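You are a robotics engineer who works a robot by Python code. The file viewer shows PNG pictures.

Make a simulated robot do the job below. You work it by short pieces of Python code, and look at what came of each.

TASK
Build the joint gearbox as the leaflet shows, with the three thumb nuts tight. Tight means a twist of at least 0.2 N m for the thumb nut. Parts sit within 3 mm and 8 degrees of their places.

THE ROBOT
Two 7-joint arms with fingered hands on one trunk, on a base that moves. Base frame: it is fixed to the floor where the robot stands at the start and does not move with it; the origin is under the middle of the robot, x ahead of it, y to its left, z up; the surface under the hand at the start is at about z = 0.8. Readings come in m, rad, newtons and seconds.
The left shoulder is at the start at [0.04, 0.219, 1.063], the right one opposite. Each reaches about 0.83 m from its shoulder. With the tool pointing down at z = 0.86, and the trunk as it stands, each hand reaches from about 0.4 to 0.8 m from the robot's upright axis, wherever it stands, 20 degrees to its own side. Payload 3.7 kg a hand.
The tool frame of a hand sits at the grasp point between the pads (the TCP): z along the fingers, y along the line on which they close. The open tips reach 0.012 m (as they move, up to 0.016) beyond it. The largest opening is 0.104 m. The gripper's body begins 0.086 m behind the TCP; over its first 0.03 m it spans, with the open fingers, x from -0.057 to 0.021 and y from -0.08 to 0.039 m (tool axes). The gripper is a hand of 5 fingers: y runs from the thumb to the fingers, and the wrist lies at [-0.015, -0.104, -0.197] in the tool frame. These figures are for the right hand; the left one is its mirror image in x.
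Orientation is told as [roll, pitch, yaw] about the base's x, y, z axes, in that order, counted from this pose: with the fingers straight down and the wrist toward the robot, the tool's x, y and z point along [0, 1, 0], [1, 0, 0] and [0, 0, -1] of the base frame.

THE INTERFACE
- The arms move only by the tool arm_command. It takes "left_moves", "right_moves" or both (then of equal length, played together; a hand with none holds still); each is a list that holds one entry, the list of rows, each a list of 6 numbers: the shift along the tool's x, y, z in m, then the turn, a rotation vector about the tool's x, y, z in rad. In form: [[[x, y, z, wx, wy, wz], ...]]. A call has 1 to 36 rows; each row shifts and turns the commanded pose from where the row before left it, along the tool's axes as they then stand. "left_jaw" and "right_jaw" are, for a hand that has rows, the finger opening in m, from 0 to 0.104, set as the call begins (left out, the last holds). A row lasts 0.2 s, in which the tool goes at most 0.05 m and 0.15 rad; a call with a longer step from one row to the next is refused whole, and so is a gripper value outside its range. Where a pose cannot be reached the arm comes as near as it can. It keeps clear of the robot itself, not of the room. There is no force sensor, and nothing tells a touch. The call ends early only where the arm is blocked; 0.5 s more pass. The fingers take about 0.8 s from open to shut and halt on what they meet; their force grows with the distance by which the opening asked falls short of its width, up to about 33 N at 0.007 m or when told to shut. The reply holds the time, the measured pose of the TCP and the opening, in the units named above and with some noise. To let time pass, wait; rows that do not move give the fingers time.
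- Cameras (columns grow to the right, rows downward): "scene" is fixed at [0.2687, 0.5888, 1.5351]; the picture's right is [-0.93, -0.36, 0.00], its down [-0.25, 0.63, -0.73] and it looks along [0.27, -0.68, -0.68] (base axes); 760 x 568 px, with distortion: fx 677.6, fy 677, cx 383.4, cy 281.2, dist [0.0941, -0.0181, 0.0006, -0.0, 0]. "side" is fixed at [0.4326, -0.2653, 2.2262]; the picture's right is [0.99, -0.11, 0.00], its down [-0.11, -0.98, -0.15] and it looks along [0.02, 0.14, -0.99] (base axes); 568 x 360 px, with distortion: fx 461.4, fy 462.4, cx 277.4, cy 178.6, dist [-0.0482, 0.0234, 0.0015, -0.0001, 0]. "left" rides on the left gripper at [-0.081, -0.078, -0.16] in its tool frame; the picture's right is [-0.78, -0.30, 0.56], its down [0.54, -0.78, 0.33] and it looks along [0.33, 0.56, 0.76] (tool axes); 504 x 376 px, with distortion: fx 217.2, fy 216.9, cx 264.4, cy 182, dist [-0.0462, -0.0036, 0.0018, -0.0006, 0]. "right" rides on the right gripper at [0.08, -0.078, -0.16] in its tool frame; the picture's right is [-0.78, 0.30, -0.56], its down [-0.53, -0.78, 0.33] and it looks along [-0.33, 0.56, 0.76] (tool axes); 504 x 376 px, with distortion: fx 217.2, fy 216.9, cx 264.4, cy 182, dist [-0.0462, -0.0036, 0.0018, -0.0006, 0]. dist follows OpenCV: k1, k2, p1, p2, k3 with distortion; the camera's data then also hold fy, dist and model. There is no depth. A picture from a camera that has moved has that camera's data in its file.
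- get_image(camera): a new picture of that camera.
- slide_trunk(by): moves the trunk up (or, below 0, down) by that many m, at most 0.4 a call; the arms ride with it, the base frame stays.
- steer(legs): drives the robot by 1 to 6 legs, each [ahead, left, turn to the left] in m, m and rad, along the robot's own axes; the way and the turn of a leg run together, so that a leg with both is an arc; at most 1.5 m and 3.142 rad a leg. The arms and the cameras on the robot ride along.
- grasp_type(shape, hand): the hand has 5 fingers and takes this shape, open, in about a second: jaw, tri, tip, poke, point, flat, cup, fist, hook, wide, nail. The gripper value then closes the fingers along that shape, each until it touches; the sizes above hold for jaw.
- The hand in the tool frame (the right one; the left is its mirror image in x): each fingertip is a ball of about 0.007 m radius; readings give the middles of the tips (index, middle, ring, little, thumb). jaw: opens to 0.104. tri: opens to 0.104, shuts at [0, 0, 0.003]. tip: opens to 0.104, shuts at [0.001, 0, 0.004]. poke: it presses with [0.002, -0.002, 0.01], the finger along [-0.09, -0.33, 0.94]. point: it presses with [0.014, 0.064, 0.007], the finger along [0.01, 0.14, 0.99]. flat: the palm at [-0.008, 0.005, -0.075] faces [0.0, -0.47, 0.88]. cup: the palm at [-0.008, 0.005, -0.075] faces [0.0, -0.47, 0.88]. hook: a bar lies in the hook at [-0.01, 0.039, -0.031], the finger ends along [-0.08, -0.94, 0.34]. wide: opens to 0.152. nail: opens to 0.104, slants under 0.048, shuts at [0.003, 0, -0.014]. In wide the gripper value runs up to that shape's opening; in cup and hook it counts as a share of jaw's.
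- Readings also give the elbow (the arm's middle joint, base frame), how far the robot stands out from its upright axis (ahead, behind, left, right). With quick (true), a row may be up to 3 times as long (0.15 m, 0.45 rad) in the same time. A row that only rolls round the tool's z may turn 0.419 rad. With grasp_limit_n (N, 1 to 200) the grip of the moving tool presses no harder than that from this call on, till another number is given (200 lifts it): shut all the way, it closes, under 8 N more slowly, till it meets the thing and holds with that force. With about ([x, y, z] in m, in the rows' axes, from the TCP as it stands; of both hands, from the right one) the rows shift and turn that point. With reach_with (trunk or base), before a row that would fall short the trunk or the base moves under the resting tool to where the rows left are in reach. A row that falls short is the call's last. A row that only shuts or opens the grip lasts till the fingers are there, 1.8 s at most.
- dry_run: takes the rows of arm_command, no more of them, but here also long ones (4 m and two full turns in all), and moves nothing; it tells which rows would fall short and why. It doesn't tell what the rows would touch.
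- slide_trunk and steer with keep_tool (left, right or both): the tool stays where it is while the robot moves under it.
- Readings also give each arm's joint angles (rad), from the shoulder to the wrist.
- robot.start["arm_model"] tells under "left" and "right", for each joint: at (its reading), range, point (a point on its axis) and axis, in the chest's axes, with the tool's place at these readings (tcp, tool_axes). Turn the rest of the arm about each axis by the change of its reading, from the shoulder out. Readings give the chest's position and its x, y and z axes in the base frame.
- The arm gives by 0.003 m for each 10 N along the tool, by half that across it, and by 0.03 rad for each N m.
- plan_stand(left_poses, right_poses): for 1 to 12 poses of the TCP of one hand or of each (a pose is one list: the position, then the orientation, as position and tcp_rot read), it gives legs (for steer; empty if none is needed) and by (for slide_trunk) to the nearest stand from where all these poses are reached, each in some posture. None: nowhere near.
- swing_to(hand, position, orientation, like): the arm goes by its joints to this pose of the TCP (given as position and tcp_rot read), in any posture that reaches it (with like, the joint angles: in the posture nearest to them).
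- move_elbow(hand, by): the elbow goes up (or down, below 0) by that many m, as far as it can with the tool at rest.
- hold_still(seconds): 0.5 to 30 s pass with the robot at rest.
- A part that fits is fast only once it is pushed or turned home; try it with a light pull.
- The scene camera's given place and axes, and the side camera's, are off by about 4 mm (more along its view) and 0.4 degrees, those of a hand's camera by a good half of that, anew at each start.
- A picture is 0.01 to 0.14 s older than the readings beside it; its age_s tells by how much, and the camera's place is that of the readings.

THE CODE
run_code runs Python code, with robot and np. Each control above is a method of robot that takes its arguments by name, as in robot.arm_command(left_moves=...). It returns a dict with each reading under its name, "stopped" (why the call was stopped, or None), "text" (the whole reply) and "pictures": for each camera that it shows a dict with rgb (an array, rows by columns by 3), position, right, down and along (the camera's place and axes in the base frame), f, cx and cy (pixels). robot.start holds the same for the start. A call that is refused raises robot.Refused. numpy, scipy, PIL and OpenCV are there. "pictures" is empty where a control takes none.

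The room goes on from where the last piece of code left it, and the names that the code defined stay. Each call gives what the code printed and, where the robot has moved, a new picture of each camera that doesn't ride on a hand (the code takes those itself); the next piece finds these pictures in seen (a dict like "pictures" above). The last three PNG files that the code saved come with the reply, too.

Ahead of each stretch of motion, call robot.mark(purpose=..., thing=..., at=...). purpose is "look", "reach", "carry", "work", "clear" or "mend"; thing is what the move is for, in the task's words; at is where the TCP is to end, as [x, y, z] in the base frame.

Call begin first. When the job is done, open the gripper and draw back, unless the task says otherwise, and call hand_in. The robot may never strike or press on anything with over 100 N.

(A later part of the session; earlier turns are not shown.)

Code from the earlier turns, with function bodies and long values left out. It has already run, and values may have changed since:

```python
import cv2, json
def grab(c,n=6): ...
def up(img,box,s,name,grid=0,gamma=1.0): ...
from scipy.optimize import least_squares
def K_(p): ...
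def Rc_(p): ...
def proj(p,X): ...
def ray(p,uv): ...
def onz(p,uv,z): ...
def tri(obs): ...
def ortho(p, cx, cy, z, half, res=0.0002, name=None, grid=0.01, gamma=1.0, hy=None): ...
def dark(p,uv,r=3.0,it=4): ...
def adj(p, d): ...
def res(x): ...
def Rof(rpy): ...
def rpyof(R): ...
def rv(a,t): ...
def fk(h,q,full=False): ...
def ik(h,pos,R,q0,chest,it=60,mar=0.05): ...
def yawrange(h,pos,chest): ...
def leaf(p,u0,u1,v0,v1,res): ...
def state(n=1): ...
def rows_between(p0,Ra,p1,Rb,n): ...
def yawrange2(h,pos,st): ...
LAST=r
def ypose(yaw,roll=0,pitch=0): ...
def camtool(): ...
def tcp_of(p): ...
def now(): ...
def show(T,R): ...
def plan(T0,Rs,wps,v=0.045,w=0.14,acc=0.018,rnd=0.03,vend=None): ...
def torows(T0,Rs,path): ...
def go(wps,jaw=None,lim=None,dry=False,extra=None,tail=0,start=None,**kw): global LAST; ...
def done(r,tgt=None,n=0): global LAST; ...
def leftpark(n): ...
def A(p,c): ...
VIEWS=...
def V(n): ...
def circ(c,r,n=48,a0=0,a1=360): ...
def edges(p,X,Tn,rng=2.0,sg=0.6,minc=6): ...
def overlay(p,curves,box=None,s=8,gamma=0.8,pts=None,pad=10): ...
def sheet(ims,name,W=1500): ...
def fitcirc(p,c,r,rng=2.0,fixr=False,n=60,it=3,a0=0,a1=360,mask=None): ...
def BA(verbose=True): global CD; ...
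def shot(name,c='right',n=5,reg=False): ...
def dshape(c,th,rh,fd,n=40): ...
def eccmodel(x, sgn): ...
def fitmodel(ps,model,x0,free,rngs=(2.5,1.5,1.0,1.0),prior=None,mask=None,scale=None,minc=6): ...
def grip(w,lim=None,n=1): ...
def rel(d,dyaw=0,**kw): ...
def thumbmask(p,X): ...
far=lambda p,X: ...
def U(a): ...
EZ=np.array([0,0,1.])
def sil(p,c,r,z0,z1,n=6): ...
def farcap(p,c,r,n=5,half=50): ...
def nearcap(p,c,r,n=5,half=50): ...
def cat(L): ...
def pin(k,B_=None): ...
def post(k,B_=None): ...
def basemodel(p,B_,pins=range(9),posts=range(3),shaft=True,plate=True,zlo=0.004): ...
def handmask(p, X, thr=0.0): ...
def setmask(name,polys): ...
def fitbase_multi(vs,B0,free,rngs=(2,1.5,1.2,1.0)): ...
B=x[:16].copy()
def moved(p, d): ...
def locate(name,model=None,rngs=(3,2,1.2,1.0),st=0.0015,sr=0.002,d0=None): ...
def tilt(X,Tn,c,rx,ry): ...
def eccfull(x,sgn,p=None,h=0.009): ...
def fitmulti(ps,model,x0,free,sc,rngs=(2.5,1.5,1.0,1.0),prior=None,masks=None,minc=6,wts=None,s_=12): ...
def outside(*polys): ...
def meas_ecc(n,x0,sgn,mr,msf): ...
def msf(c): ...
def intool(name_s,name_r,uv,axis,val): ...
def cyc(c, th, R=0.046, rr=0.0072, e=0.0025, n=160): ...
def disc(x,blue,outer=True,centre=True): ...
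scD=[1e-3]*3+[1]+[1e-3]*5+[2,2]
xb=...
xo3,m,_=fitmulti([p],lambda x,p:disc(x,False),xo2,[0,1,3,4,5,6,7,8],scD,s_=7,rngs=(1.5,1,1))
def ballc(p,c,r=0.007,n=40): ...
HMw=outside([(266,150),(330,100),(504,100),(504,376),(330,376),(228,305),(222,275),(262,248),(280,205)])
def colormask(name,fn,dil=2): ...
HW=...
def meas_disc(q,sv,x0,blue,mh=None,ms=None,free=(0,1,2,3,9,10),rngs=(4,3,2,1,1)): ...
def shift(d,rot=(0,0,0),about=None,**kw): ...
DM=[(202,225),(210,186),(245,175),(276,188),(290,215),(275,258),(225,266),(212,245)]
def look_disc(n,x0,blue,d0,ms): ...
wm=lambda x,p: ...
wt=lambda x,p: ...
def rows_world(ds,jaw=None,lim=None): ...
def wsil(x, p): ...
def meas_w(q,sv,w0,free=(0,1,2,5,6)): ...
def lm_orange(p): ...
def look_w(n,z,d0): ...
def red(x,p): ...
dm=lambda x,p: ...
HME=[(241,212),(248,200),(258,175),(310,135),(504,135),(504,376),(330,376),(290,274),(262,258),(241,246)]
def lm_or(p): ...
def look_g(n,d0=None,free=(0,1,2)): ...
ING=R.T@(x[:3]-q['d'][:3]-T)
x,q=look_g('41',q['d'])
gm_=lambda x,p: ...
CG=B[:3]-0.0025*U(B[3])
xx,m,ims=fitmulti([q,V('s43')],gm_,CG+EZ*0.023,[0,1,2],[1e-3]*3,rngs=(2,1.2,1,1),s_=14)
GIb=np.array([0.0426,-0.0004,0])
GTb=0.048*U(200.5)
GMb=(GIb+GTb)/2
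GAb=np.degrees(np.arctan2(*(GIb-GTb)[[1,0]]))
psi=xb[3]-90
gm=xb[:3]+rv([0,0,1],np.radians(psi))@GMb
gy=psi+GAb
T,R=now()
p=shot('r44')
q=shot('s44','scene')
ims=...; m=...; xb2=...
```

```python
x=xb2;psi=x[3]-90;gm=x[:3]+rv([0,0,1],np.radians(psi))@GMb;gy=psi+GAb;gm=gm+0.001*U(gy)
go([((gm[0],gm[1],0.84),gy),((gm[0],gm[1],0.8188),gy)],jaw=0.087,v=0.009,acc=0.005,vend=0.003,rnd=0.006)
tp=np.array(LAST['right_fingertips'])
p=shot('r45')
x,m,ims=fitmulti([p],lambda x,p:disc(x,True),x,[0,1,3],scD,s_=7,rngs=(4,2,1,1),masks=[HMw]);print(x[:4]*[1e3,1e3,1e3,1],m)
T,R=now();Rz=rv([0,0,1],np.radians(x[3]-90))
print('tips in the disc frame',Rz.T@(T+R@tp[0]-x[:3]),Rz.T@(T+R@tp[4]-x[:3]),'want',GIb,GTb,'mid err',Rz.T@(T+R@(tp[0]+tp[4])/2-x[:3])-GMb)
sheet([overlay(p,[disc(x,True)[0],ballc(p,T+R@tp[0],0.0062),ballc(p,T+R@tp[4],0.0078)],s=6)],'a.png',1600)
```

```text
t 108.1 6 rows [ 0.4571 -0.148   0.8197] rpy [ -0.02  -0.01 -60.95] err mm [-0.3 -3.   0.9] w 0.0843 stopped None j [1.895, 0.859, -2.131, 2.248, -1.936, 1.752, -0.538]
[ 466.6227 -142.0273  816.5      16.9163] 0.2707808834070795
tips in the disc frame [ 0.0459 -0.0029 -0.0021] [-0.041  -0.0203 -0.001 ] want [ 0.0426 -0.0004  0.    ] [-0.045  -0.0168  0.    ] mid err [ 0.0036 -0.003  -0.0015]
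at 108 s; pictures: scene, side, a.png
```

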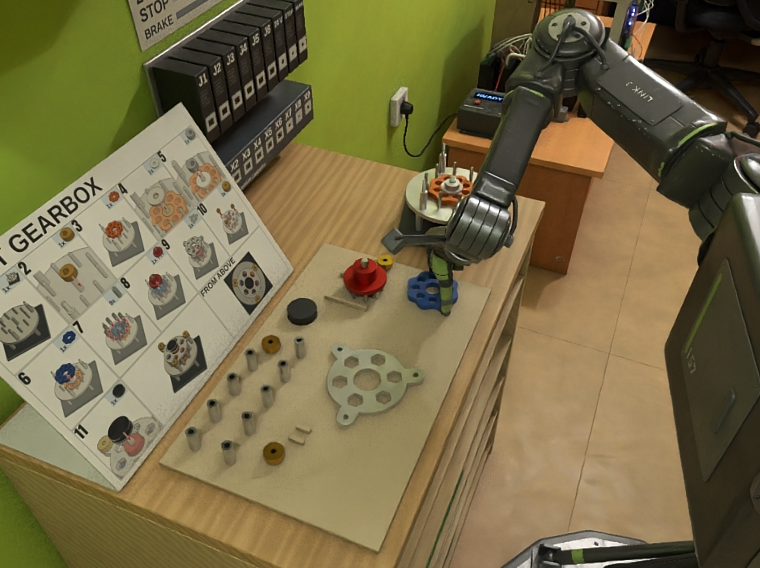

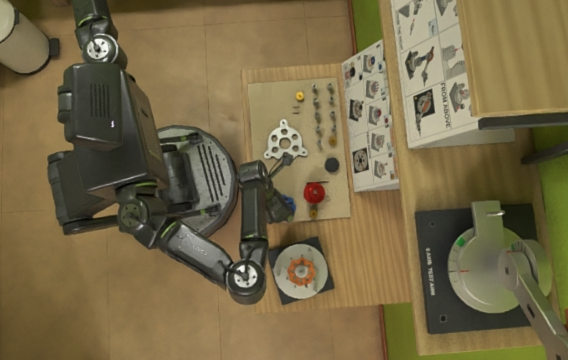

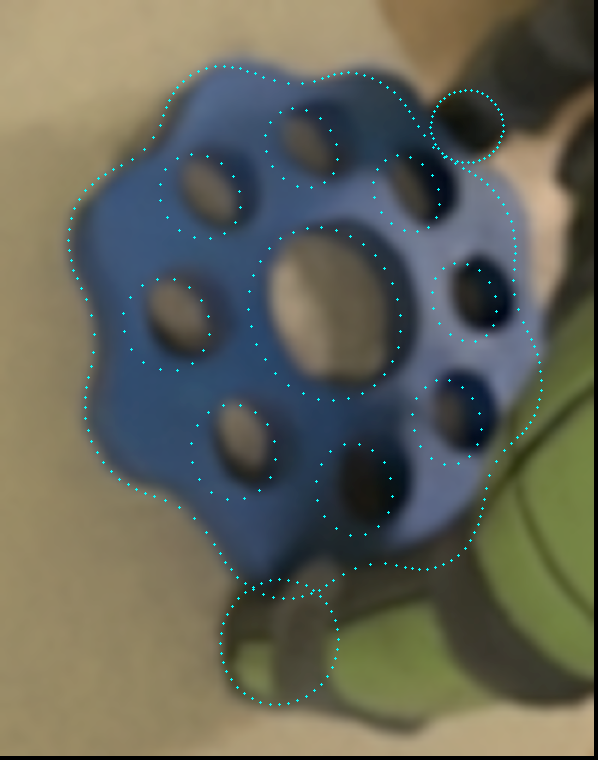

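```python
print(tp,LAST['right_gripper_width'])
p=shot('r45b');q=shot('s45','scene');T,R=now()
def gridfit(ps,model,x0,free,sc,masks,span=0.004,step=0.001,**kw):
    best=[]
    for dx in np.arange(-span,span+1e-6,step):
        for dy in np.arange(-span,span+1e-6,step):
            xx=np.array(x0,float);xx[0]+=dx;xx[1]+=dy;s_=0
            for p,mk in zip(ps,masks):
                X,Tn=model(xx,p);e,nr,ok,pk=edges(p,X,Tn,0.6);m=mk(proj(p,X)) if mk else np.ones(len(X),bool);s_+=np.sqrt(pk[m]).sum()
            best.append((s_,dx,dy))
    _,dx,dy=max(best);xx=np.array(x0,float);xx[0]+=dx;xx[1]+=dy
    return fitmulti(ps,model,xx,free,sc,masks=masks,rngs=(1.5,1,1),**kw)
x,m,ims=gridfit([p],lambda x,p:disc(x,True),np.r_[0.4654,-0.1445,xb2[2:]],[0,1,3],scD,[HMw],s_=6);print(x[:4]*[1e3,1e3,1e3,1],m)
xs,m,ims2=fitmulti([q],lambda x,p:disc(x,True),xb,[0,1,3],scD,s_=10,rngs=(2,1,1),masks=[outside([(428,260),(446,260),(455,320),(438,320)])]);print('scene',xs[:4]*[1e3,1e3,1e3,1],'before',xb[:4],m)
Rz=rv([0,0,1],np.radians(x[3]-90))
print('tips in the disc frame',Rz.T@(T+R@tp[0]-x[:3]),Rz.T@(T+R@tp[4]-x[:3]),'mid err',Rz.T@(T+R@(tp[0]+tp[4])/2-x[:3])-GMb)
sheet(ims+ims2+[overlay(p,[ballc(p,T+R@tp[0],0.0062),ballc(p,T+R@tp[4],0.0078)],s=5,gamma=0.6,pad=25)],'a.png',1900)
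```

```text
[[-0.0012  0.0437  0.0053]
 [-0.0091 -0.002  -0.0565]
 [-0.0248 -0.0058 -0.0639]
 [-0.036  -0.0072 -0.0677]
 [ 0.     -0.045   0.0042]] 0.0843
[ 465.8798 -145.876   816.5      16.9338] 0.19267435322610205
scene [ 465.1414 -142.9041  816.9785   16.5346] before [ 0.4652 -0.1426  0.817  18.2967] 0.17033663639854207
tips in the disc frame [ 0.0425 -0.0011 -0.0021] [-0.0445 -0.0185 -0.001 ] mid err [ 0.0002 -0.0012 -0.0015]
at 108 s; pictures: a.png
```

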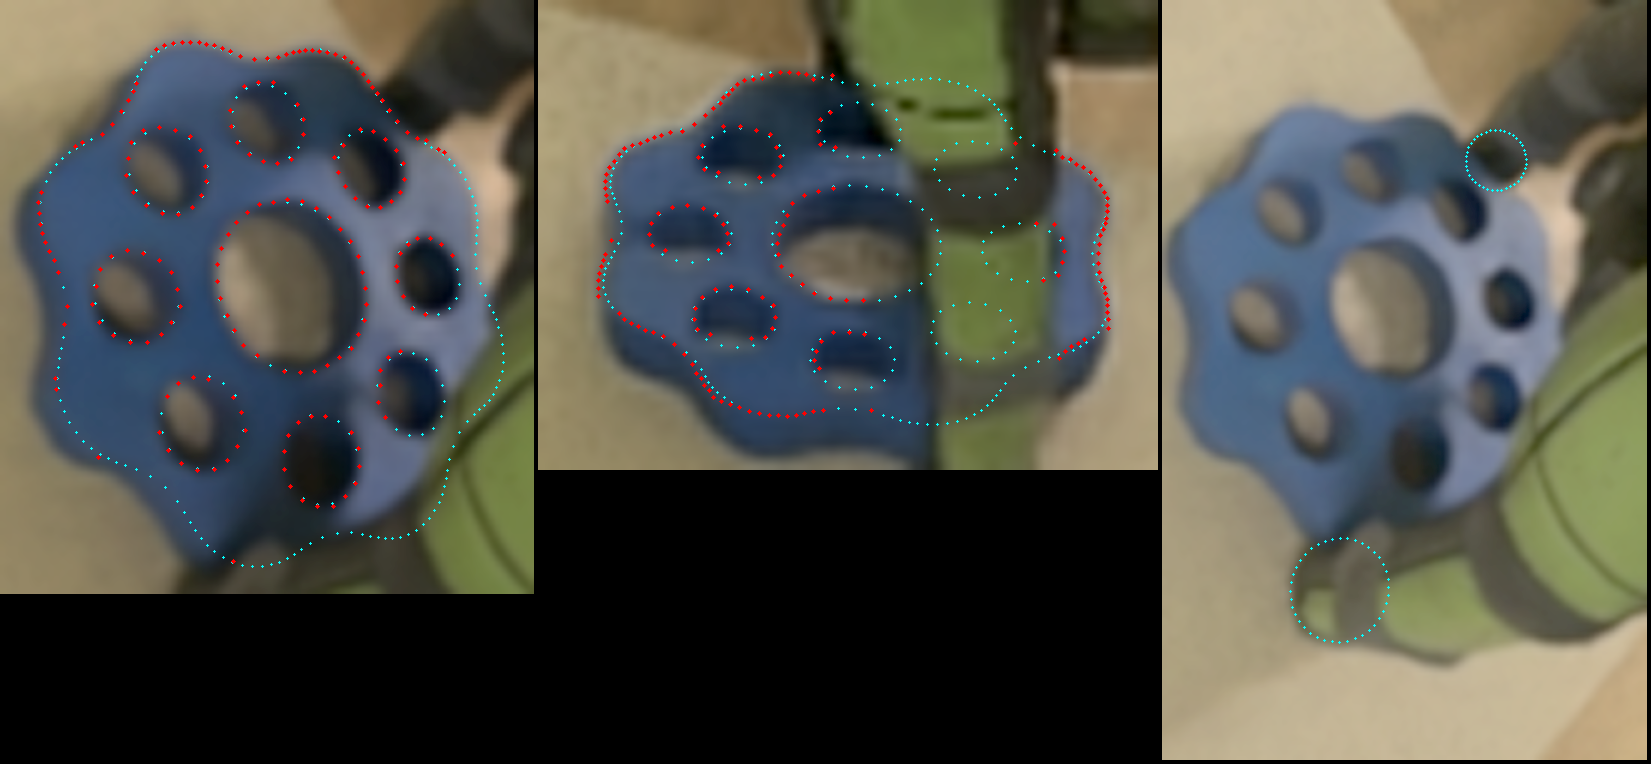

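```python
grip(0,18);print(np.array(LAST['right_fingertips'])[[0,4]])
p=shot('r46');T,R=now()
x,m,ims=fitmulti([p],lambda x,p:disc(x,True),x,[0,1,3],scD,s_=6,rngs=(2,1,1),masks=[HMw]);print(x[:4]*[1e3,1e3,1e3,1],m)
INH=R.T@(x[:3]-T); dyaw=(B[3]-22.5)-(x[3]-90); yt=np.degrees(rpyof(R))[2]+dyaw; Rt=ypose(yt)
tg=np.r_[CG[:2],0.9055]-Rt@INH; print(tg,yt,INH)
robot.mark(purpose='carry',thing='blue disc',at=[float(v) for v in tg])
go([(T+[0,0,0.07],R),((0.468,-0.22,0.95),-75),((tg[0],tg[1],0.95),yt),(tg,yt)],v=0.03,w=0.12,acc=0.008,vend=0.006)
print(np.array(LAST['right_fingertips'])[[0,4]])
shot('r47');shot('s47','scene');setmask('r47',[HW,DM])
q=locate('r47',lm_or,rngs=(5,4,3,2,1.2,1),st=0.003,sr=0.001,d0=[0.0015,0,0,0,0,0])
mds=outside([(446,120),(510,120),(510,151),(469,151),(469,159),(461,159),(461,190),(446,190)])
T,R=now();x0=x.copy();x0[:3]=T+R@INH+q['d'][:3];x0[3]=B[3]+22.5;x0[9:]=0
x,ims=meas_disc(q,V('s47'),x0,True,rngs=(2,1.5,1,1))
sheet(ims+[q['fitimg'](4),overlay(V('s47'),[],(410,140,500,215),8)],'a.png',1500)
```

```text
t 108.8 0 rows [ 0.4574 -0.148   0.8196] rpy [ -0.04  -0.12 -60.92] err mm None w 0.0775 stopped None j [1.895, 0.857, -2.133, 2.246, -1.937, 1.752, -0.538]
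[[-0.0008  0.0408  0.0045]
 [ 0.0003 -0.0421  0.0042]]
[ 466.6446 -146.1204  816.5      16.686 ] 0.2331756220036213
[ 0.4873 -0.332   0.9086] -88.49251944552952 [0.0091 0.0028 0.0031]
t 111.9 14 rows [ 0.4863 -0.3319  0.9073] rpy [ -0.1    0.12 -88.67] err mm [-1.   0.1 -1.3] w 0.0715 stopped None j [2.239, 1.267, -2.215, 1.958, -1.876, 1.944, -0.878]
[[-0.0005  0.0401  0.0042]
 [ 0.0003 -0.0416  0.004 ]]
r47 shift mm [ 1.03 -0.44 -0.99] turn deg [ 0.97 -0.    0.81] med 0.18 n 168
disc off mm [ 0.68 -0.92 47.68] yaw off -0.23 tilt [0.6 1.9] med 0.23
at 112 s; pictures: scene, side, a.png
```

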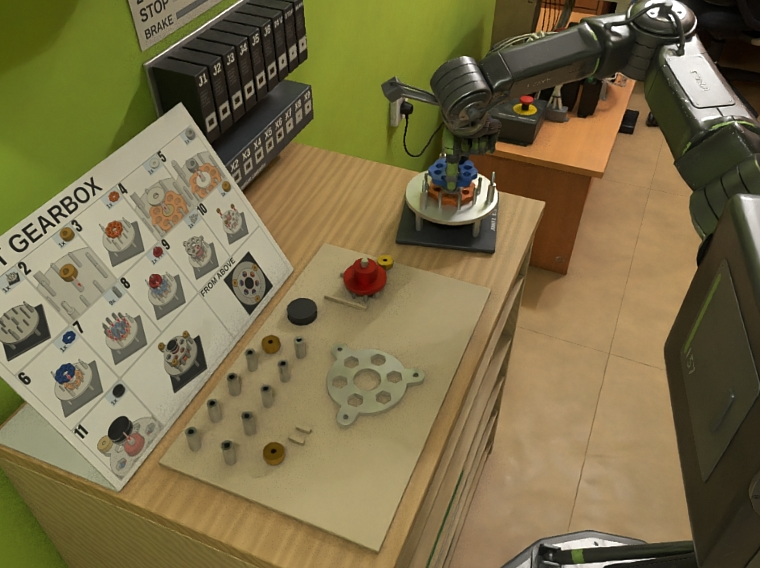

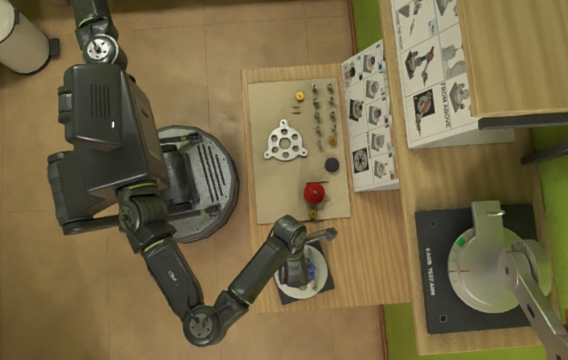

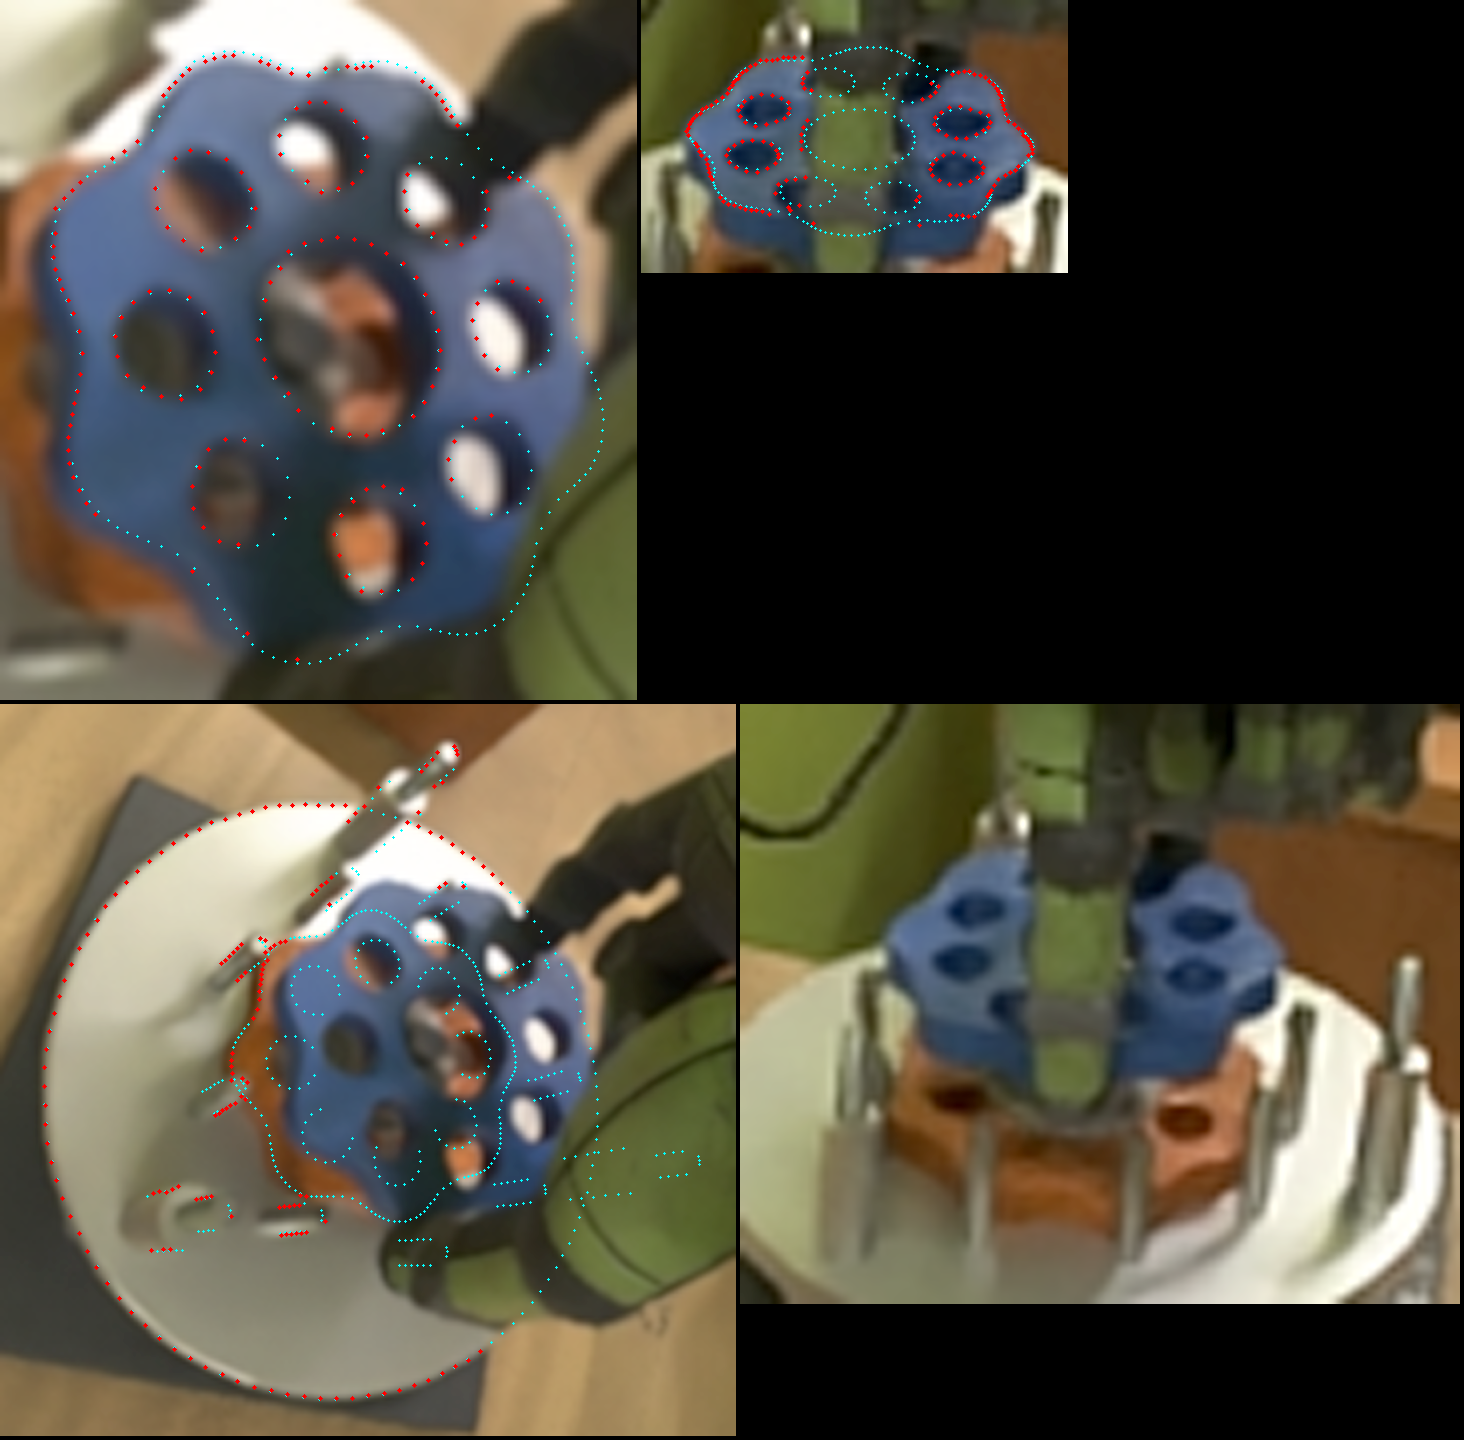

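```python
def locate(name,model=None,rngs=(3,2,1.2,1.0),st=0.002,sr=0.002,d0=None,quiet=False):
    p=V(name);d=np.zeros(6) if d0 is None else np.r_[np.array(d0,float)[:3],0,0,0]; model=model or (lambda p:basemodel(p,B))
    for rng in rngs:
        q=moved(p,d);X,Tn=model(q);e,nr,ok,pk=edges(q,X,Tn,rng,minc=8);ok&=handmask(q,X)
        r=lambda d:((proj(moved(p,d),X)-e)*nr).sum(1)[ok]
        w=np.ones(ok.sum())
        for it in range(6):
            s=least_squares(lambda d:np.r_[r(d)*w,d[:3]/st*0.7,d[3:]/sr*0.7],d,x_scale=1e-3,max_nfev=3);d=s.x
            w=1/np.sqrt(1+(r(d)/(0.3*max(1,rng/2)))**2)
    q=moved(p,d);q['d']=d;q['fitimg']=lambda s_=5:overlay(q,[X],s=s_,pts=e[ok]);q['med']=np.median(np.abs(r(d)))
    if not quiet: print(name,'shift mm',np.round(d[:3]*1e3,2),'turn deg',np.round(np.degrees(d[3:]),2),'med',round(q['med'],2),'n',ok.sum())
    return q
def square(x,p,n=16):
    # x: cx,cy,ztop,th,half,zbottom ; outline as seen from above: top edge on the far sides, and also on the near sides
    L=[]
    for k in range(4):
        u=U(x[3]+90*k);w=U(x[3]+90*k+90);c=np.array([x[0],x[1],x[2]])+x[4]*u
        if (p['position']-c)@u>0: c=np.array([c[0],c[1],x[5]])
        L.append((c+np.linspace(-0.95,0.95,n)[:,None]*x[4]*w,np.tile(w,(n,1))))
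    return cat(L)
def notbehind(p,X,Tn,c,r):
    poly=proj(p,circ(c,r,30)[0]).astype(np.float32);uv=proj(p,X)
    ok=np.array([cv2.pointPolygonTest(poly,(float(u),float(v)),False)<0 for u,v in uv]);return X[ok],Tn[ok]
qs=[locate('r5'),locate('r33',lambda p:basemodel(p,B,shaft=False,zlo=0.01)),locate('r19',lambda p:basemodel(p,B,shaft=False),d0=[0.003,0,0]),V('s2')]
def sqmask(p):
    poly=proj(p,circ(B[:3]-EZ*0.002,0.083,30)[0]);return outside(poly,[(259,182),(300,143),(504,135),(504,376),(330,376),(290,291),(262,290)]) if p['f']<300 else outside(poly)
c=[onz(V('s2'),uv,0.81) for uv in [(395.8,241),(494.5,250)]];print(c)
SQ,m,ims=fitmulti(qs,square,[B[0],B[1],0.81,-81,0.078,0.80],range(6),[1e-3]*3+[1,1e-3,1e-3],masks=[sqmask(p) for p in qs],rngs=(4,3,2,1,1),s_=4);print(SQ,m)
sheet(ims,'a.png',1700)
```

```text
r5 shift mm [-0.46  0.74 -1.81] turn deg [-0.   -0.01 -0.  ] med 0.22 n 218
r33 shift mm [0.87 0.38 0.64] turn deg [ 0.01 -0.05 -0.01] med 0.22 n 190
r19 shift mm [ 2.93 -0.21 -0.46] turn deg [ 0.01 -0.01  0.04] med 0.25 n 150
[array([ 0.559 , -0.2359,  0.81  ]), array([ 0.3993, -0.2726,  0.81  ])]
[  0.4972  -0.3374   0.8073 -78.4871   0.083    0.8012] 0.21144636161411348
at 112 s; pictures: a.png
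```

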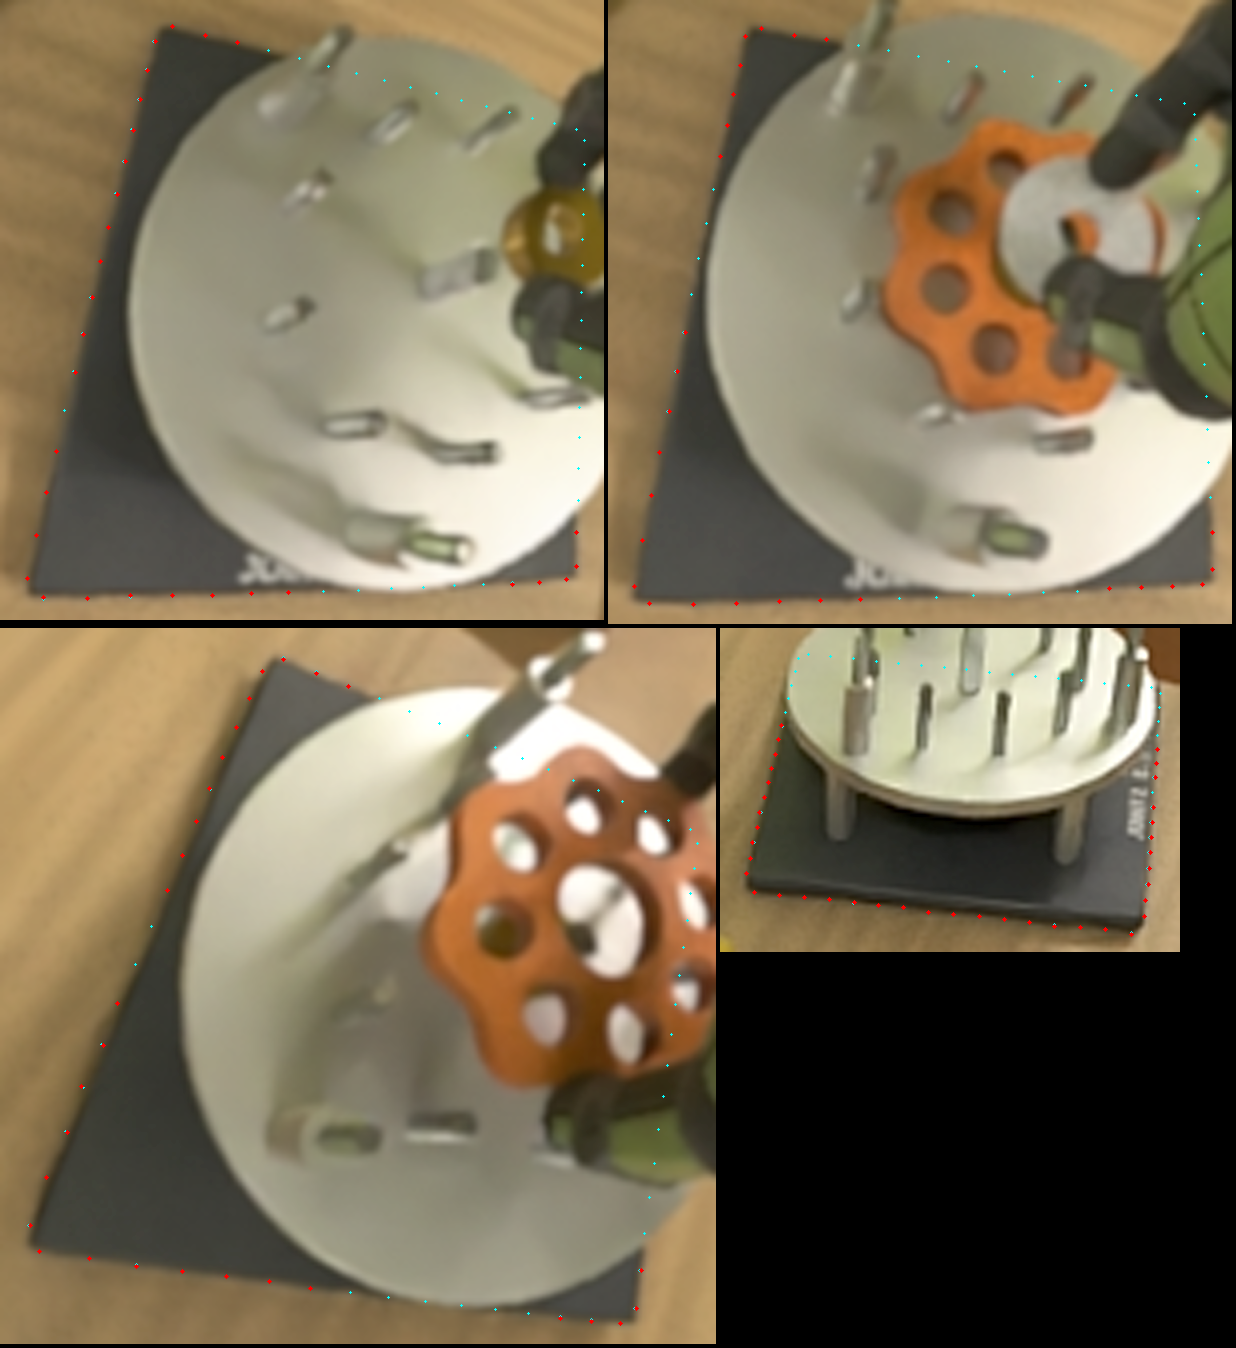

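```python
def sqlm(p): return notbehind(p,*square(SQ,p,30),B[:3]-EZ*0.002,0.083)
def lm_b(p): return cat([basemodel(p,B,shaft=False,zlo=0.012),sqlm(p)])
q=locate('r47',lm_b,rngs=(3,2,1.2,1),d0=[0.001,0,0])
x,ims=meas_disc(q,V('s47'),x,True,rngs=(1.5,1,1))
d=np.r_[CG[:2]-x[:2],B[2]+0.0365-x[2]];print(d)
shift(d+[-0.0005,0,0],(-0.3,-1.3,-0.4),x[:3]-q['d'][:3],v=0.004,acc=0.003,tail=1)
def look_disc(n,blue,d0,free=(0,1,2,3,9,10)):
    shot('r'+n);shot('s'+n,'scene');setmask('r'+n,[HW,DM]);q=locate('r'+n,lm_b,rngs=(4,3,2,1.2,1),d0=d0)
    T,R=now();x0=x.copy();x0[:3]=T+R@INH+q['d'][:3];x0[9:]=0;dv=proj(V('s'+n),x0[:3])[0][1]-170
    ms=outside([(445,120),(510,120),(510,151+dv),(469,151+dv),(469,159+dv),(460,159+dv),(460,190+dv),(445,190+dv)])
    xx,ims=meas_disc(q,V('s'+n),x0,blue,ms=ms,rngs=(2,1.5,1,1),free=free);print('in hand',R.T@(xx[:3]-q['d'][:3]-T),INH)
    sheet(ims+[overlay(V('s'+n),[],(410,145,500,215),8),q['fitimg'](3)],'a.png',1500);return xx,q
T,R=tcp_of(VIEWS['r47'][0]);INH=R.T@(x[:3]-q['d'][:3]-T)
x,q=look_disc('48',True,q['d'])
```

```text
r47 shift mm [ 0.83  0.17 -1.52] turn deg [ 0.05 -0.02  0.06] med 0.25 n 211
disc off mm [ 0.77  0.3  48.17] yaw off -1.08 tilt [0.1 2.2] med 0.22
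[-0.0008 -0.0003 -0.0117]
t 113.3 5 rows [ 0.4836 -0.3314  0.8951] rpy [  1.23  -0.26 -89.15] err mm [-1.4  0.7 -0.2] w 0.0716 stopped None j [2.218, 1.286, -2.222, 1.991, -1.908, 1.927, -0.833]
r48 shift mm [ 0.68 -0.43 -0.61] turn deg [ 0.03 -0.07  0.03] med 0.21 n 210
disc off mm [-2.34 -0.34 36.57] yaw off -2.63 tilt [0.1 2.1] med 0.19
in hand [0.0098 0.0032 0.0011] [0.01   0.0028 0.0005]
at 113 s; pictures: scene, side, a.png
```

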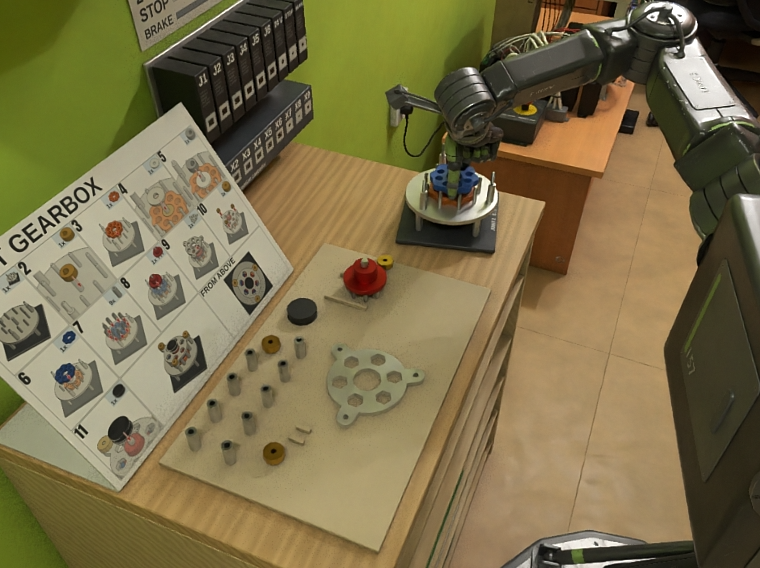

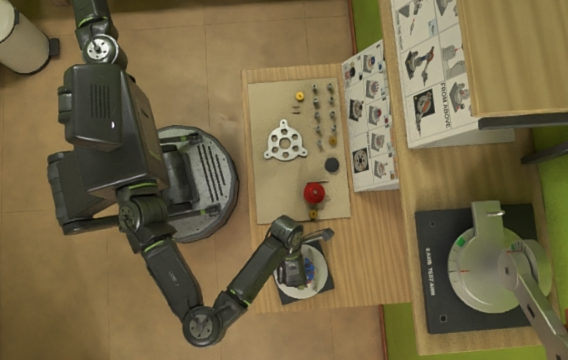

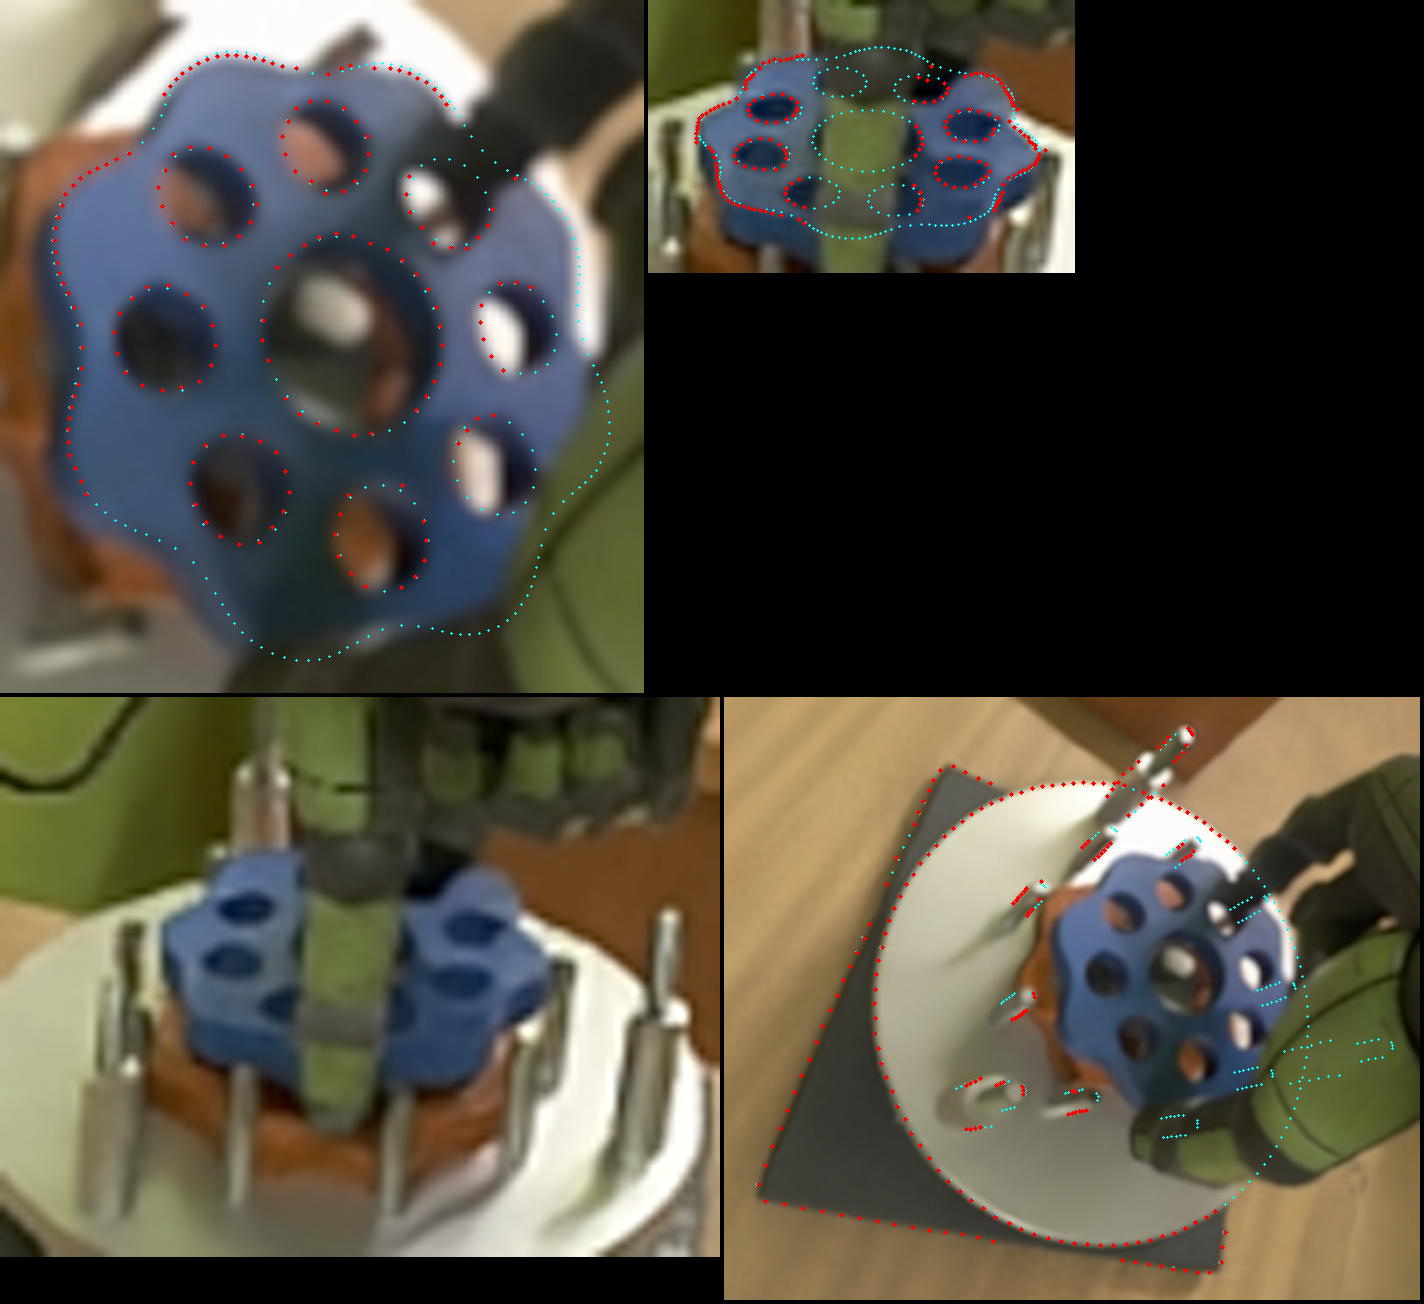

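```python
T,R=now();INH=R.T@(x[:3]-q['d'][:3]-T)
shift([0.0021,0.0003,-0.0005],(0,-1.2,2.0),x[:3]-q['d'][:3],tail=1,w=0.03)
print(np.array(LAST['right_fingertips'])[[0,4]])
x[3]+=2
x,q=look_disc('49',True,q['d'])
```

```text
t 114.5 4 rows [ 0.4871 -0.3304  0.8934] rpy [  2.27  -0.25 -87.12] err mm [ 1.6  1.  -1. ] w 0.0702 stopped None j [2.22, 1.302, -2.222, 2.009, -1.937, 1.906, -0.853]
[[-0.0005  0.0401  0.0042]
 [-0.0003 -0.0416  0.0046]]
r49 shift mm [ 0.04 -0.89  0.08] turn deg [ 0.07 -0.08  0.03] med 0.27 n 191
disc off mm [ 1.   -0.21 35.39] yaw off -1.4 tilt [0.3 1.3] med 0.18
in hand [0.01   0.004  0.0014] [0.0098 0.0032 0.0011]
at 115 s; pictures: scene, side, a.png
```

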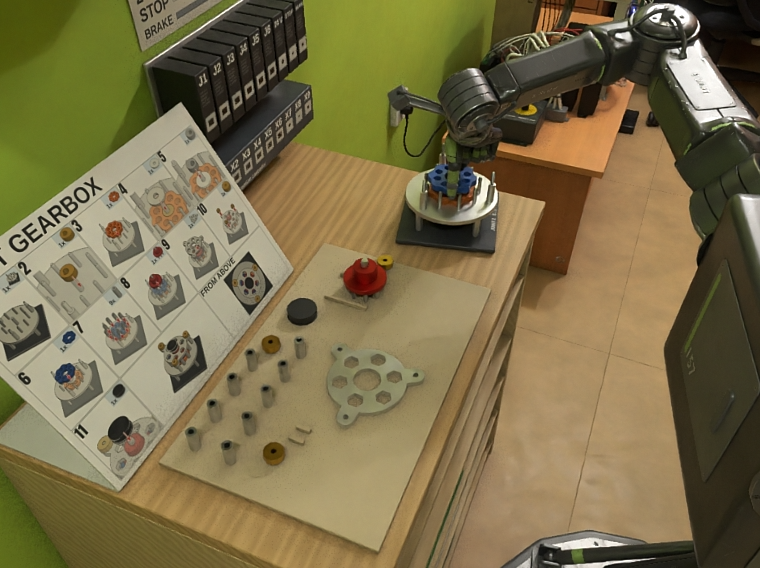

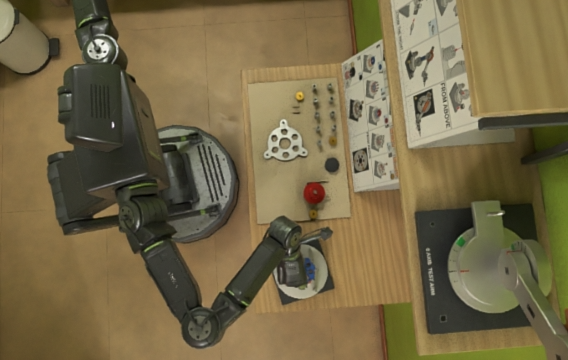

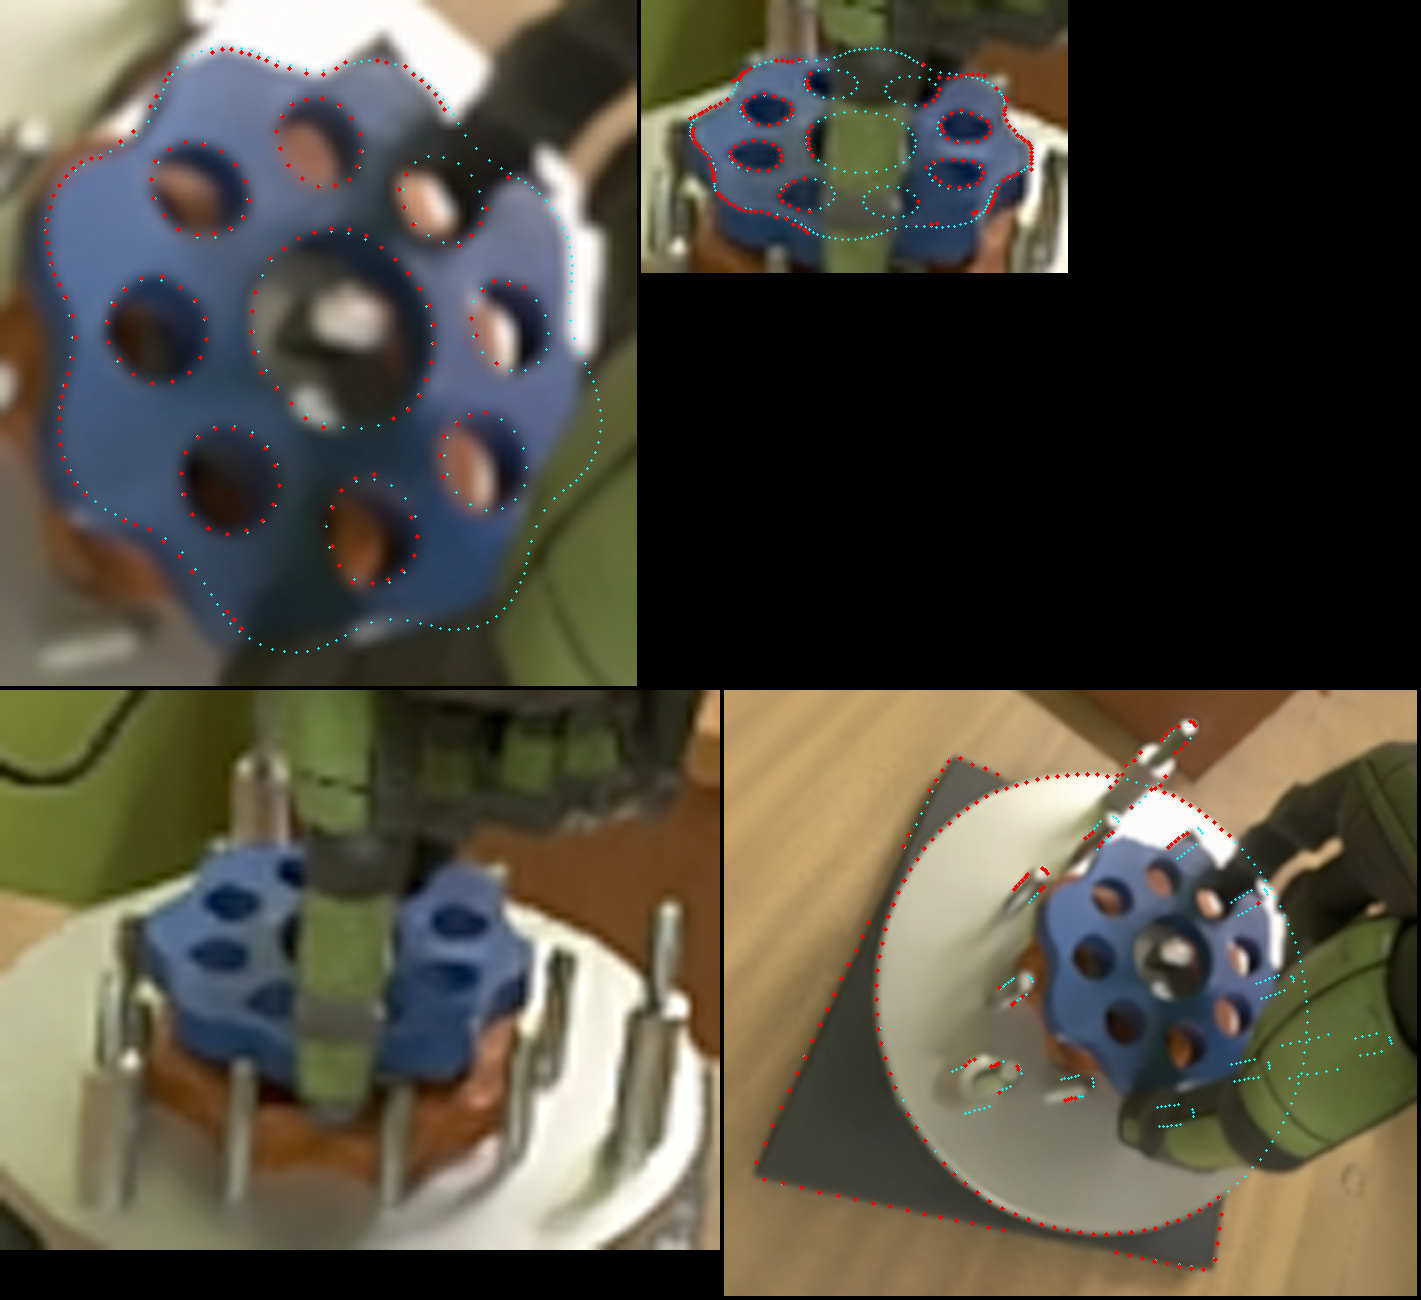

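```python
T,R=now();INH=R.T@(x[:3]-q['d'][:3]-T)
shift([-0.0004,0.0006,-0.0062],(0,0,0.8),x[:3]-q['d'][:3],v=0.002,acc=0.002,tail=1)
x,q=look_disc('50',True,q['d'])
```

```text
t 116.0 5 rows [ 0.4838 -0.3312  0.8904] rpy [  2.31  -0.43 -86.25] err mm [-2.9 -1.2  3.2] w 0.0553 stopped None j [2.211, 1.309, -2.225, 2.019, -1.955, 1.895, -0.86]
r50 shift mm [ 1.56 -1.01 -1.3 ] turn deg [ 0.08 -0.07 -0.02] med 0.26 n 216
disc off mm [ 2.36  1.37 33.88] yaw off -7.61 tilt [0.8 0.4] med 0.2
in hand [ 0.0135  0.0019 -0.0013] [0.01   0.004  0.0014]
at 116 s; pictures: scene, side, a.png
```

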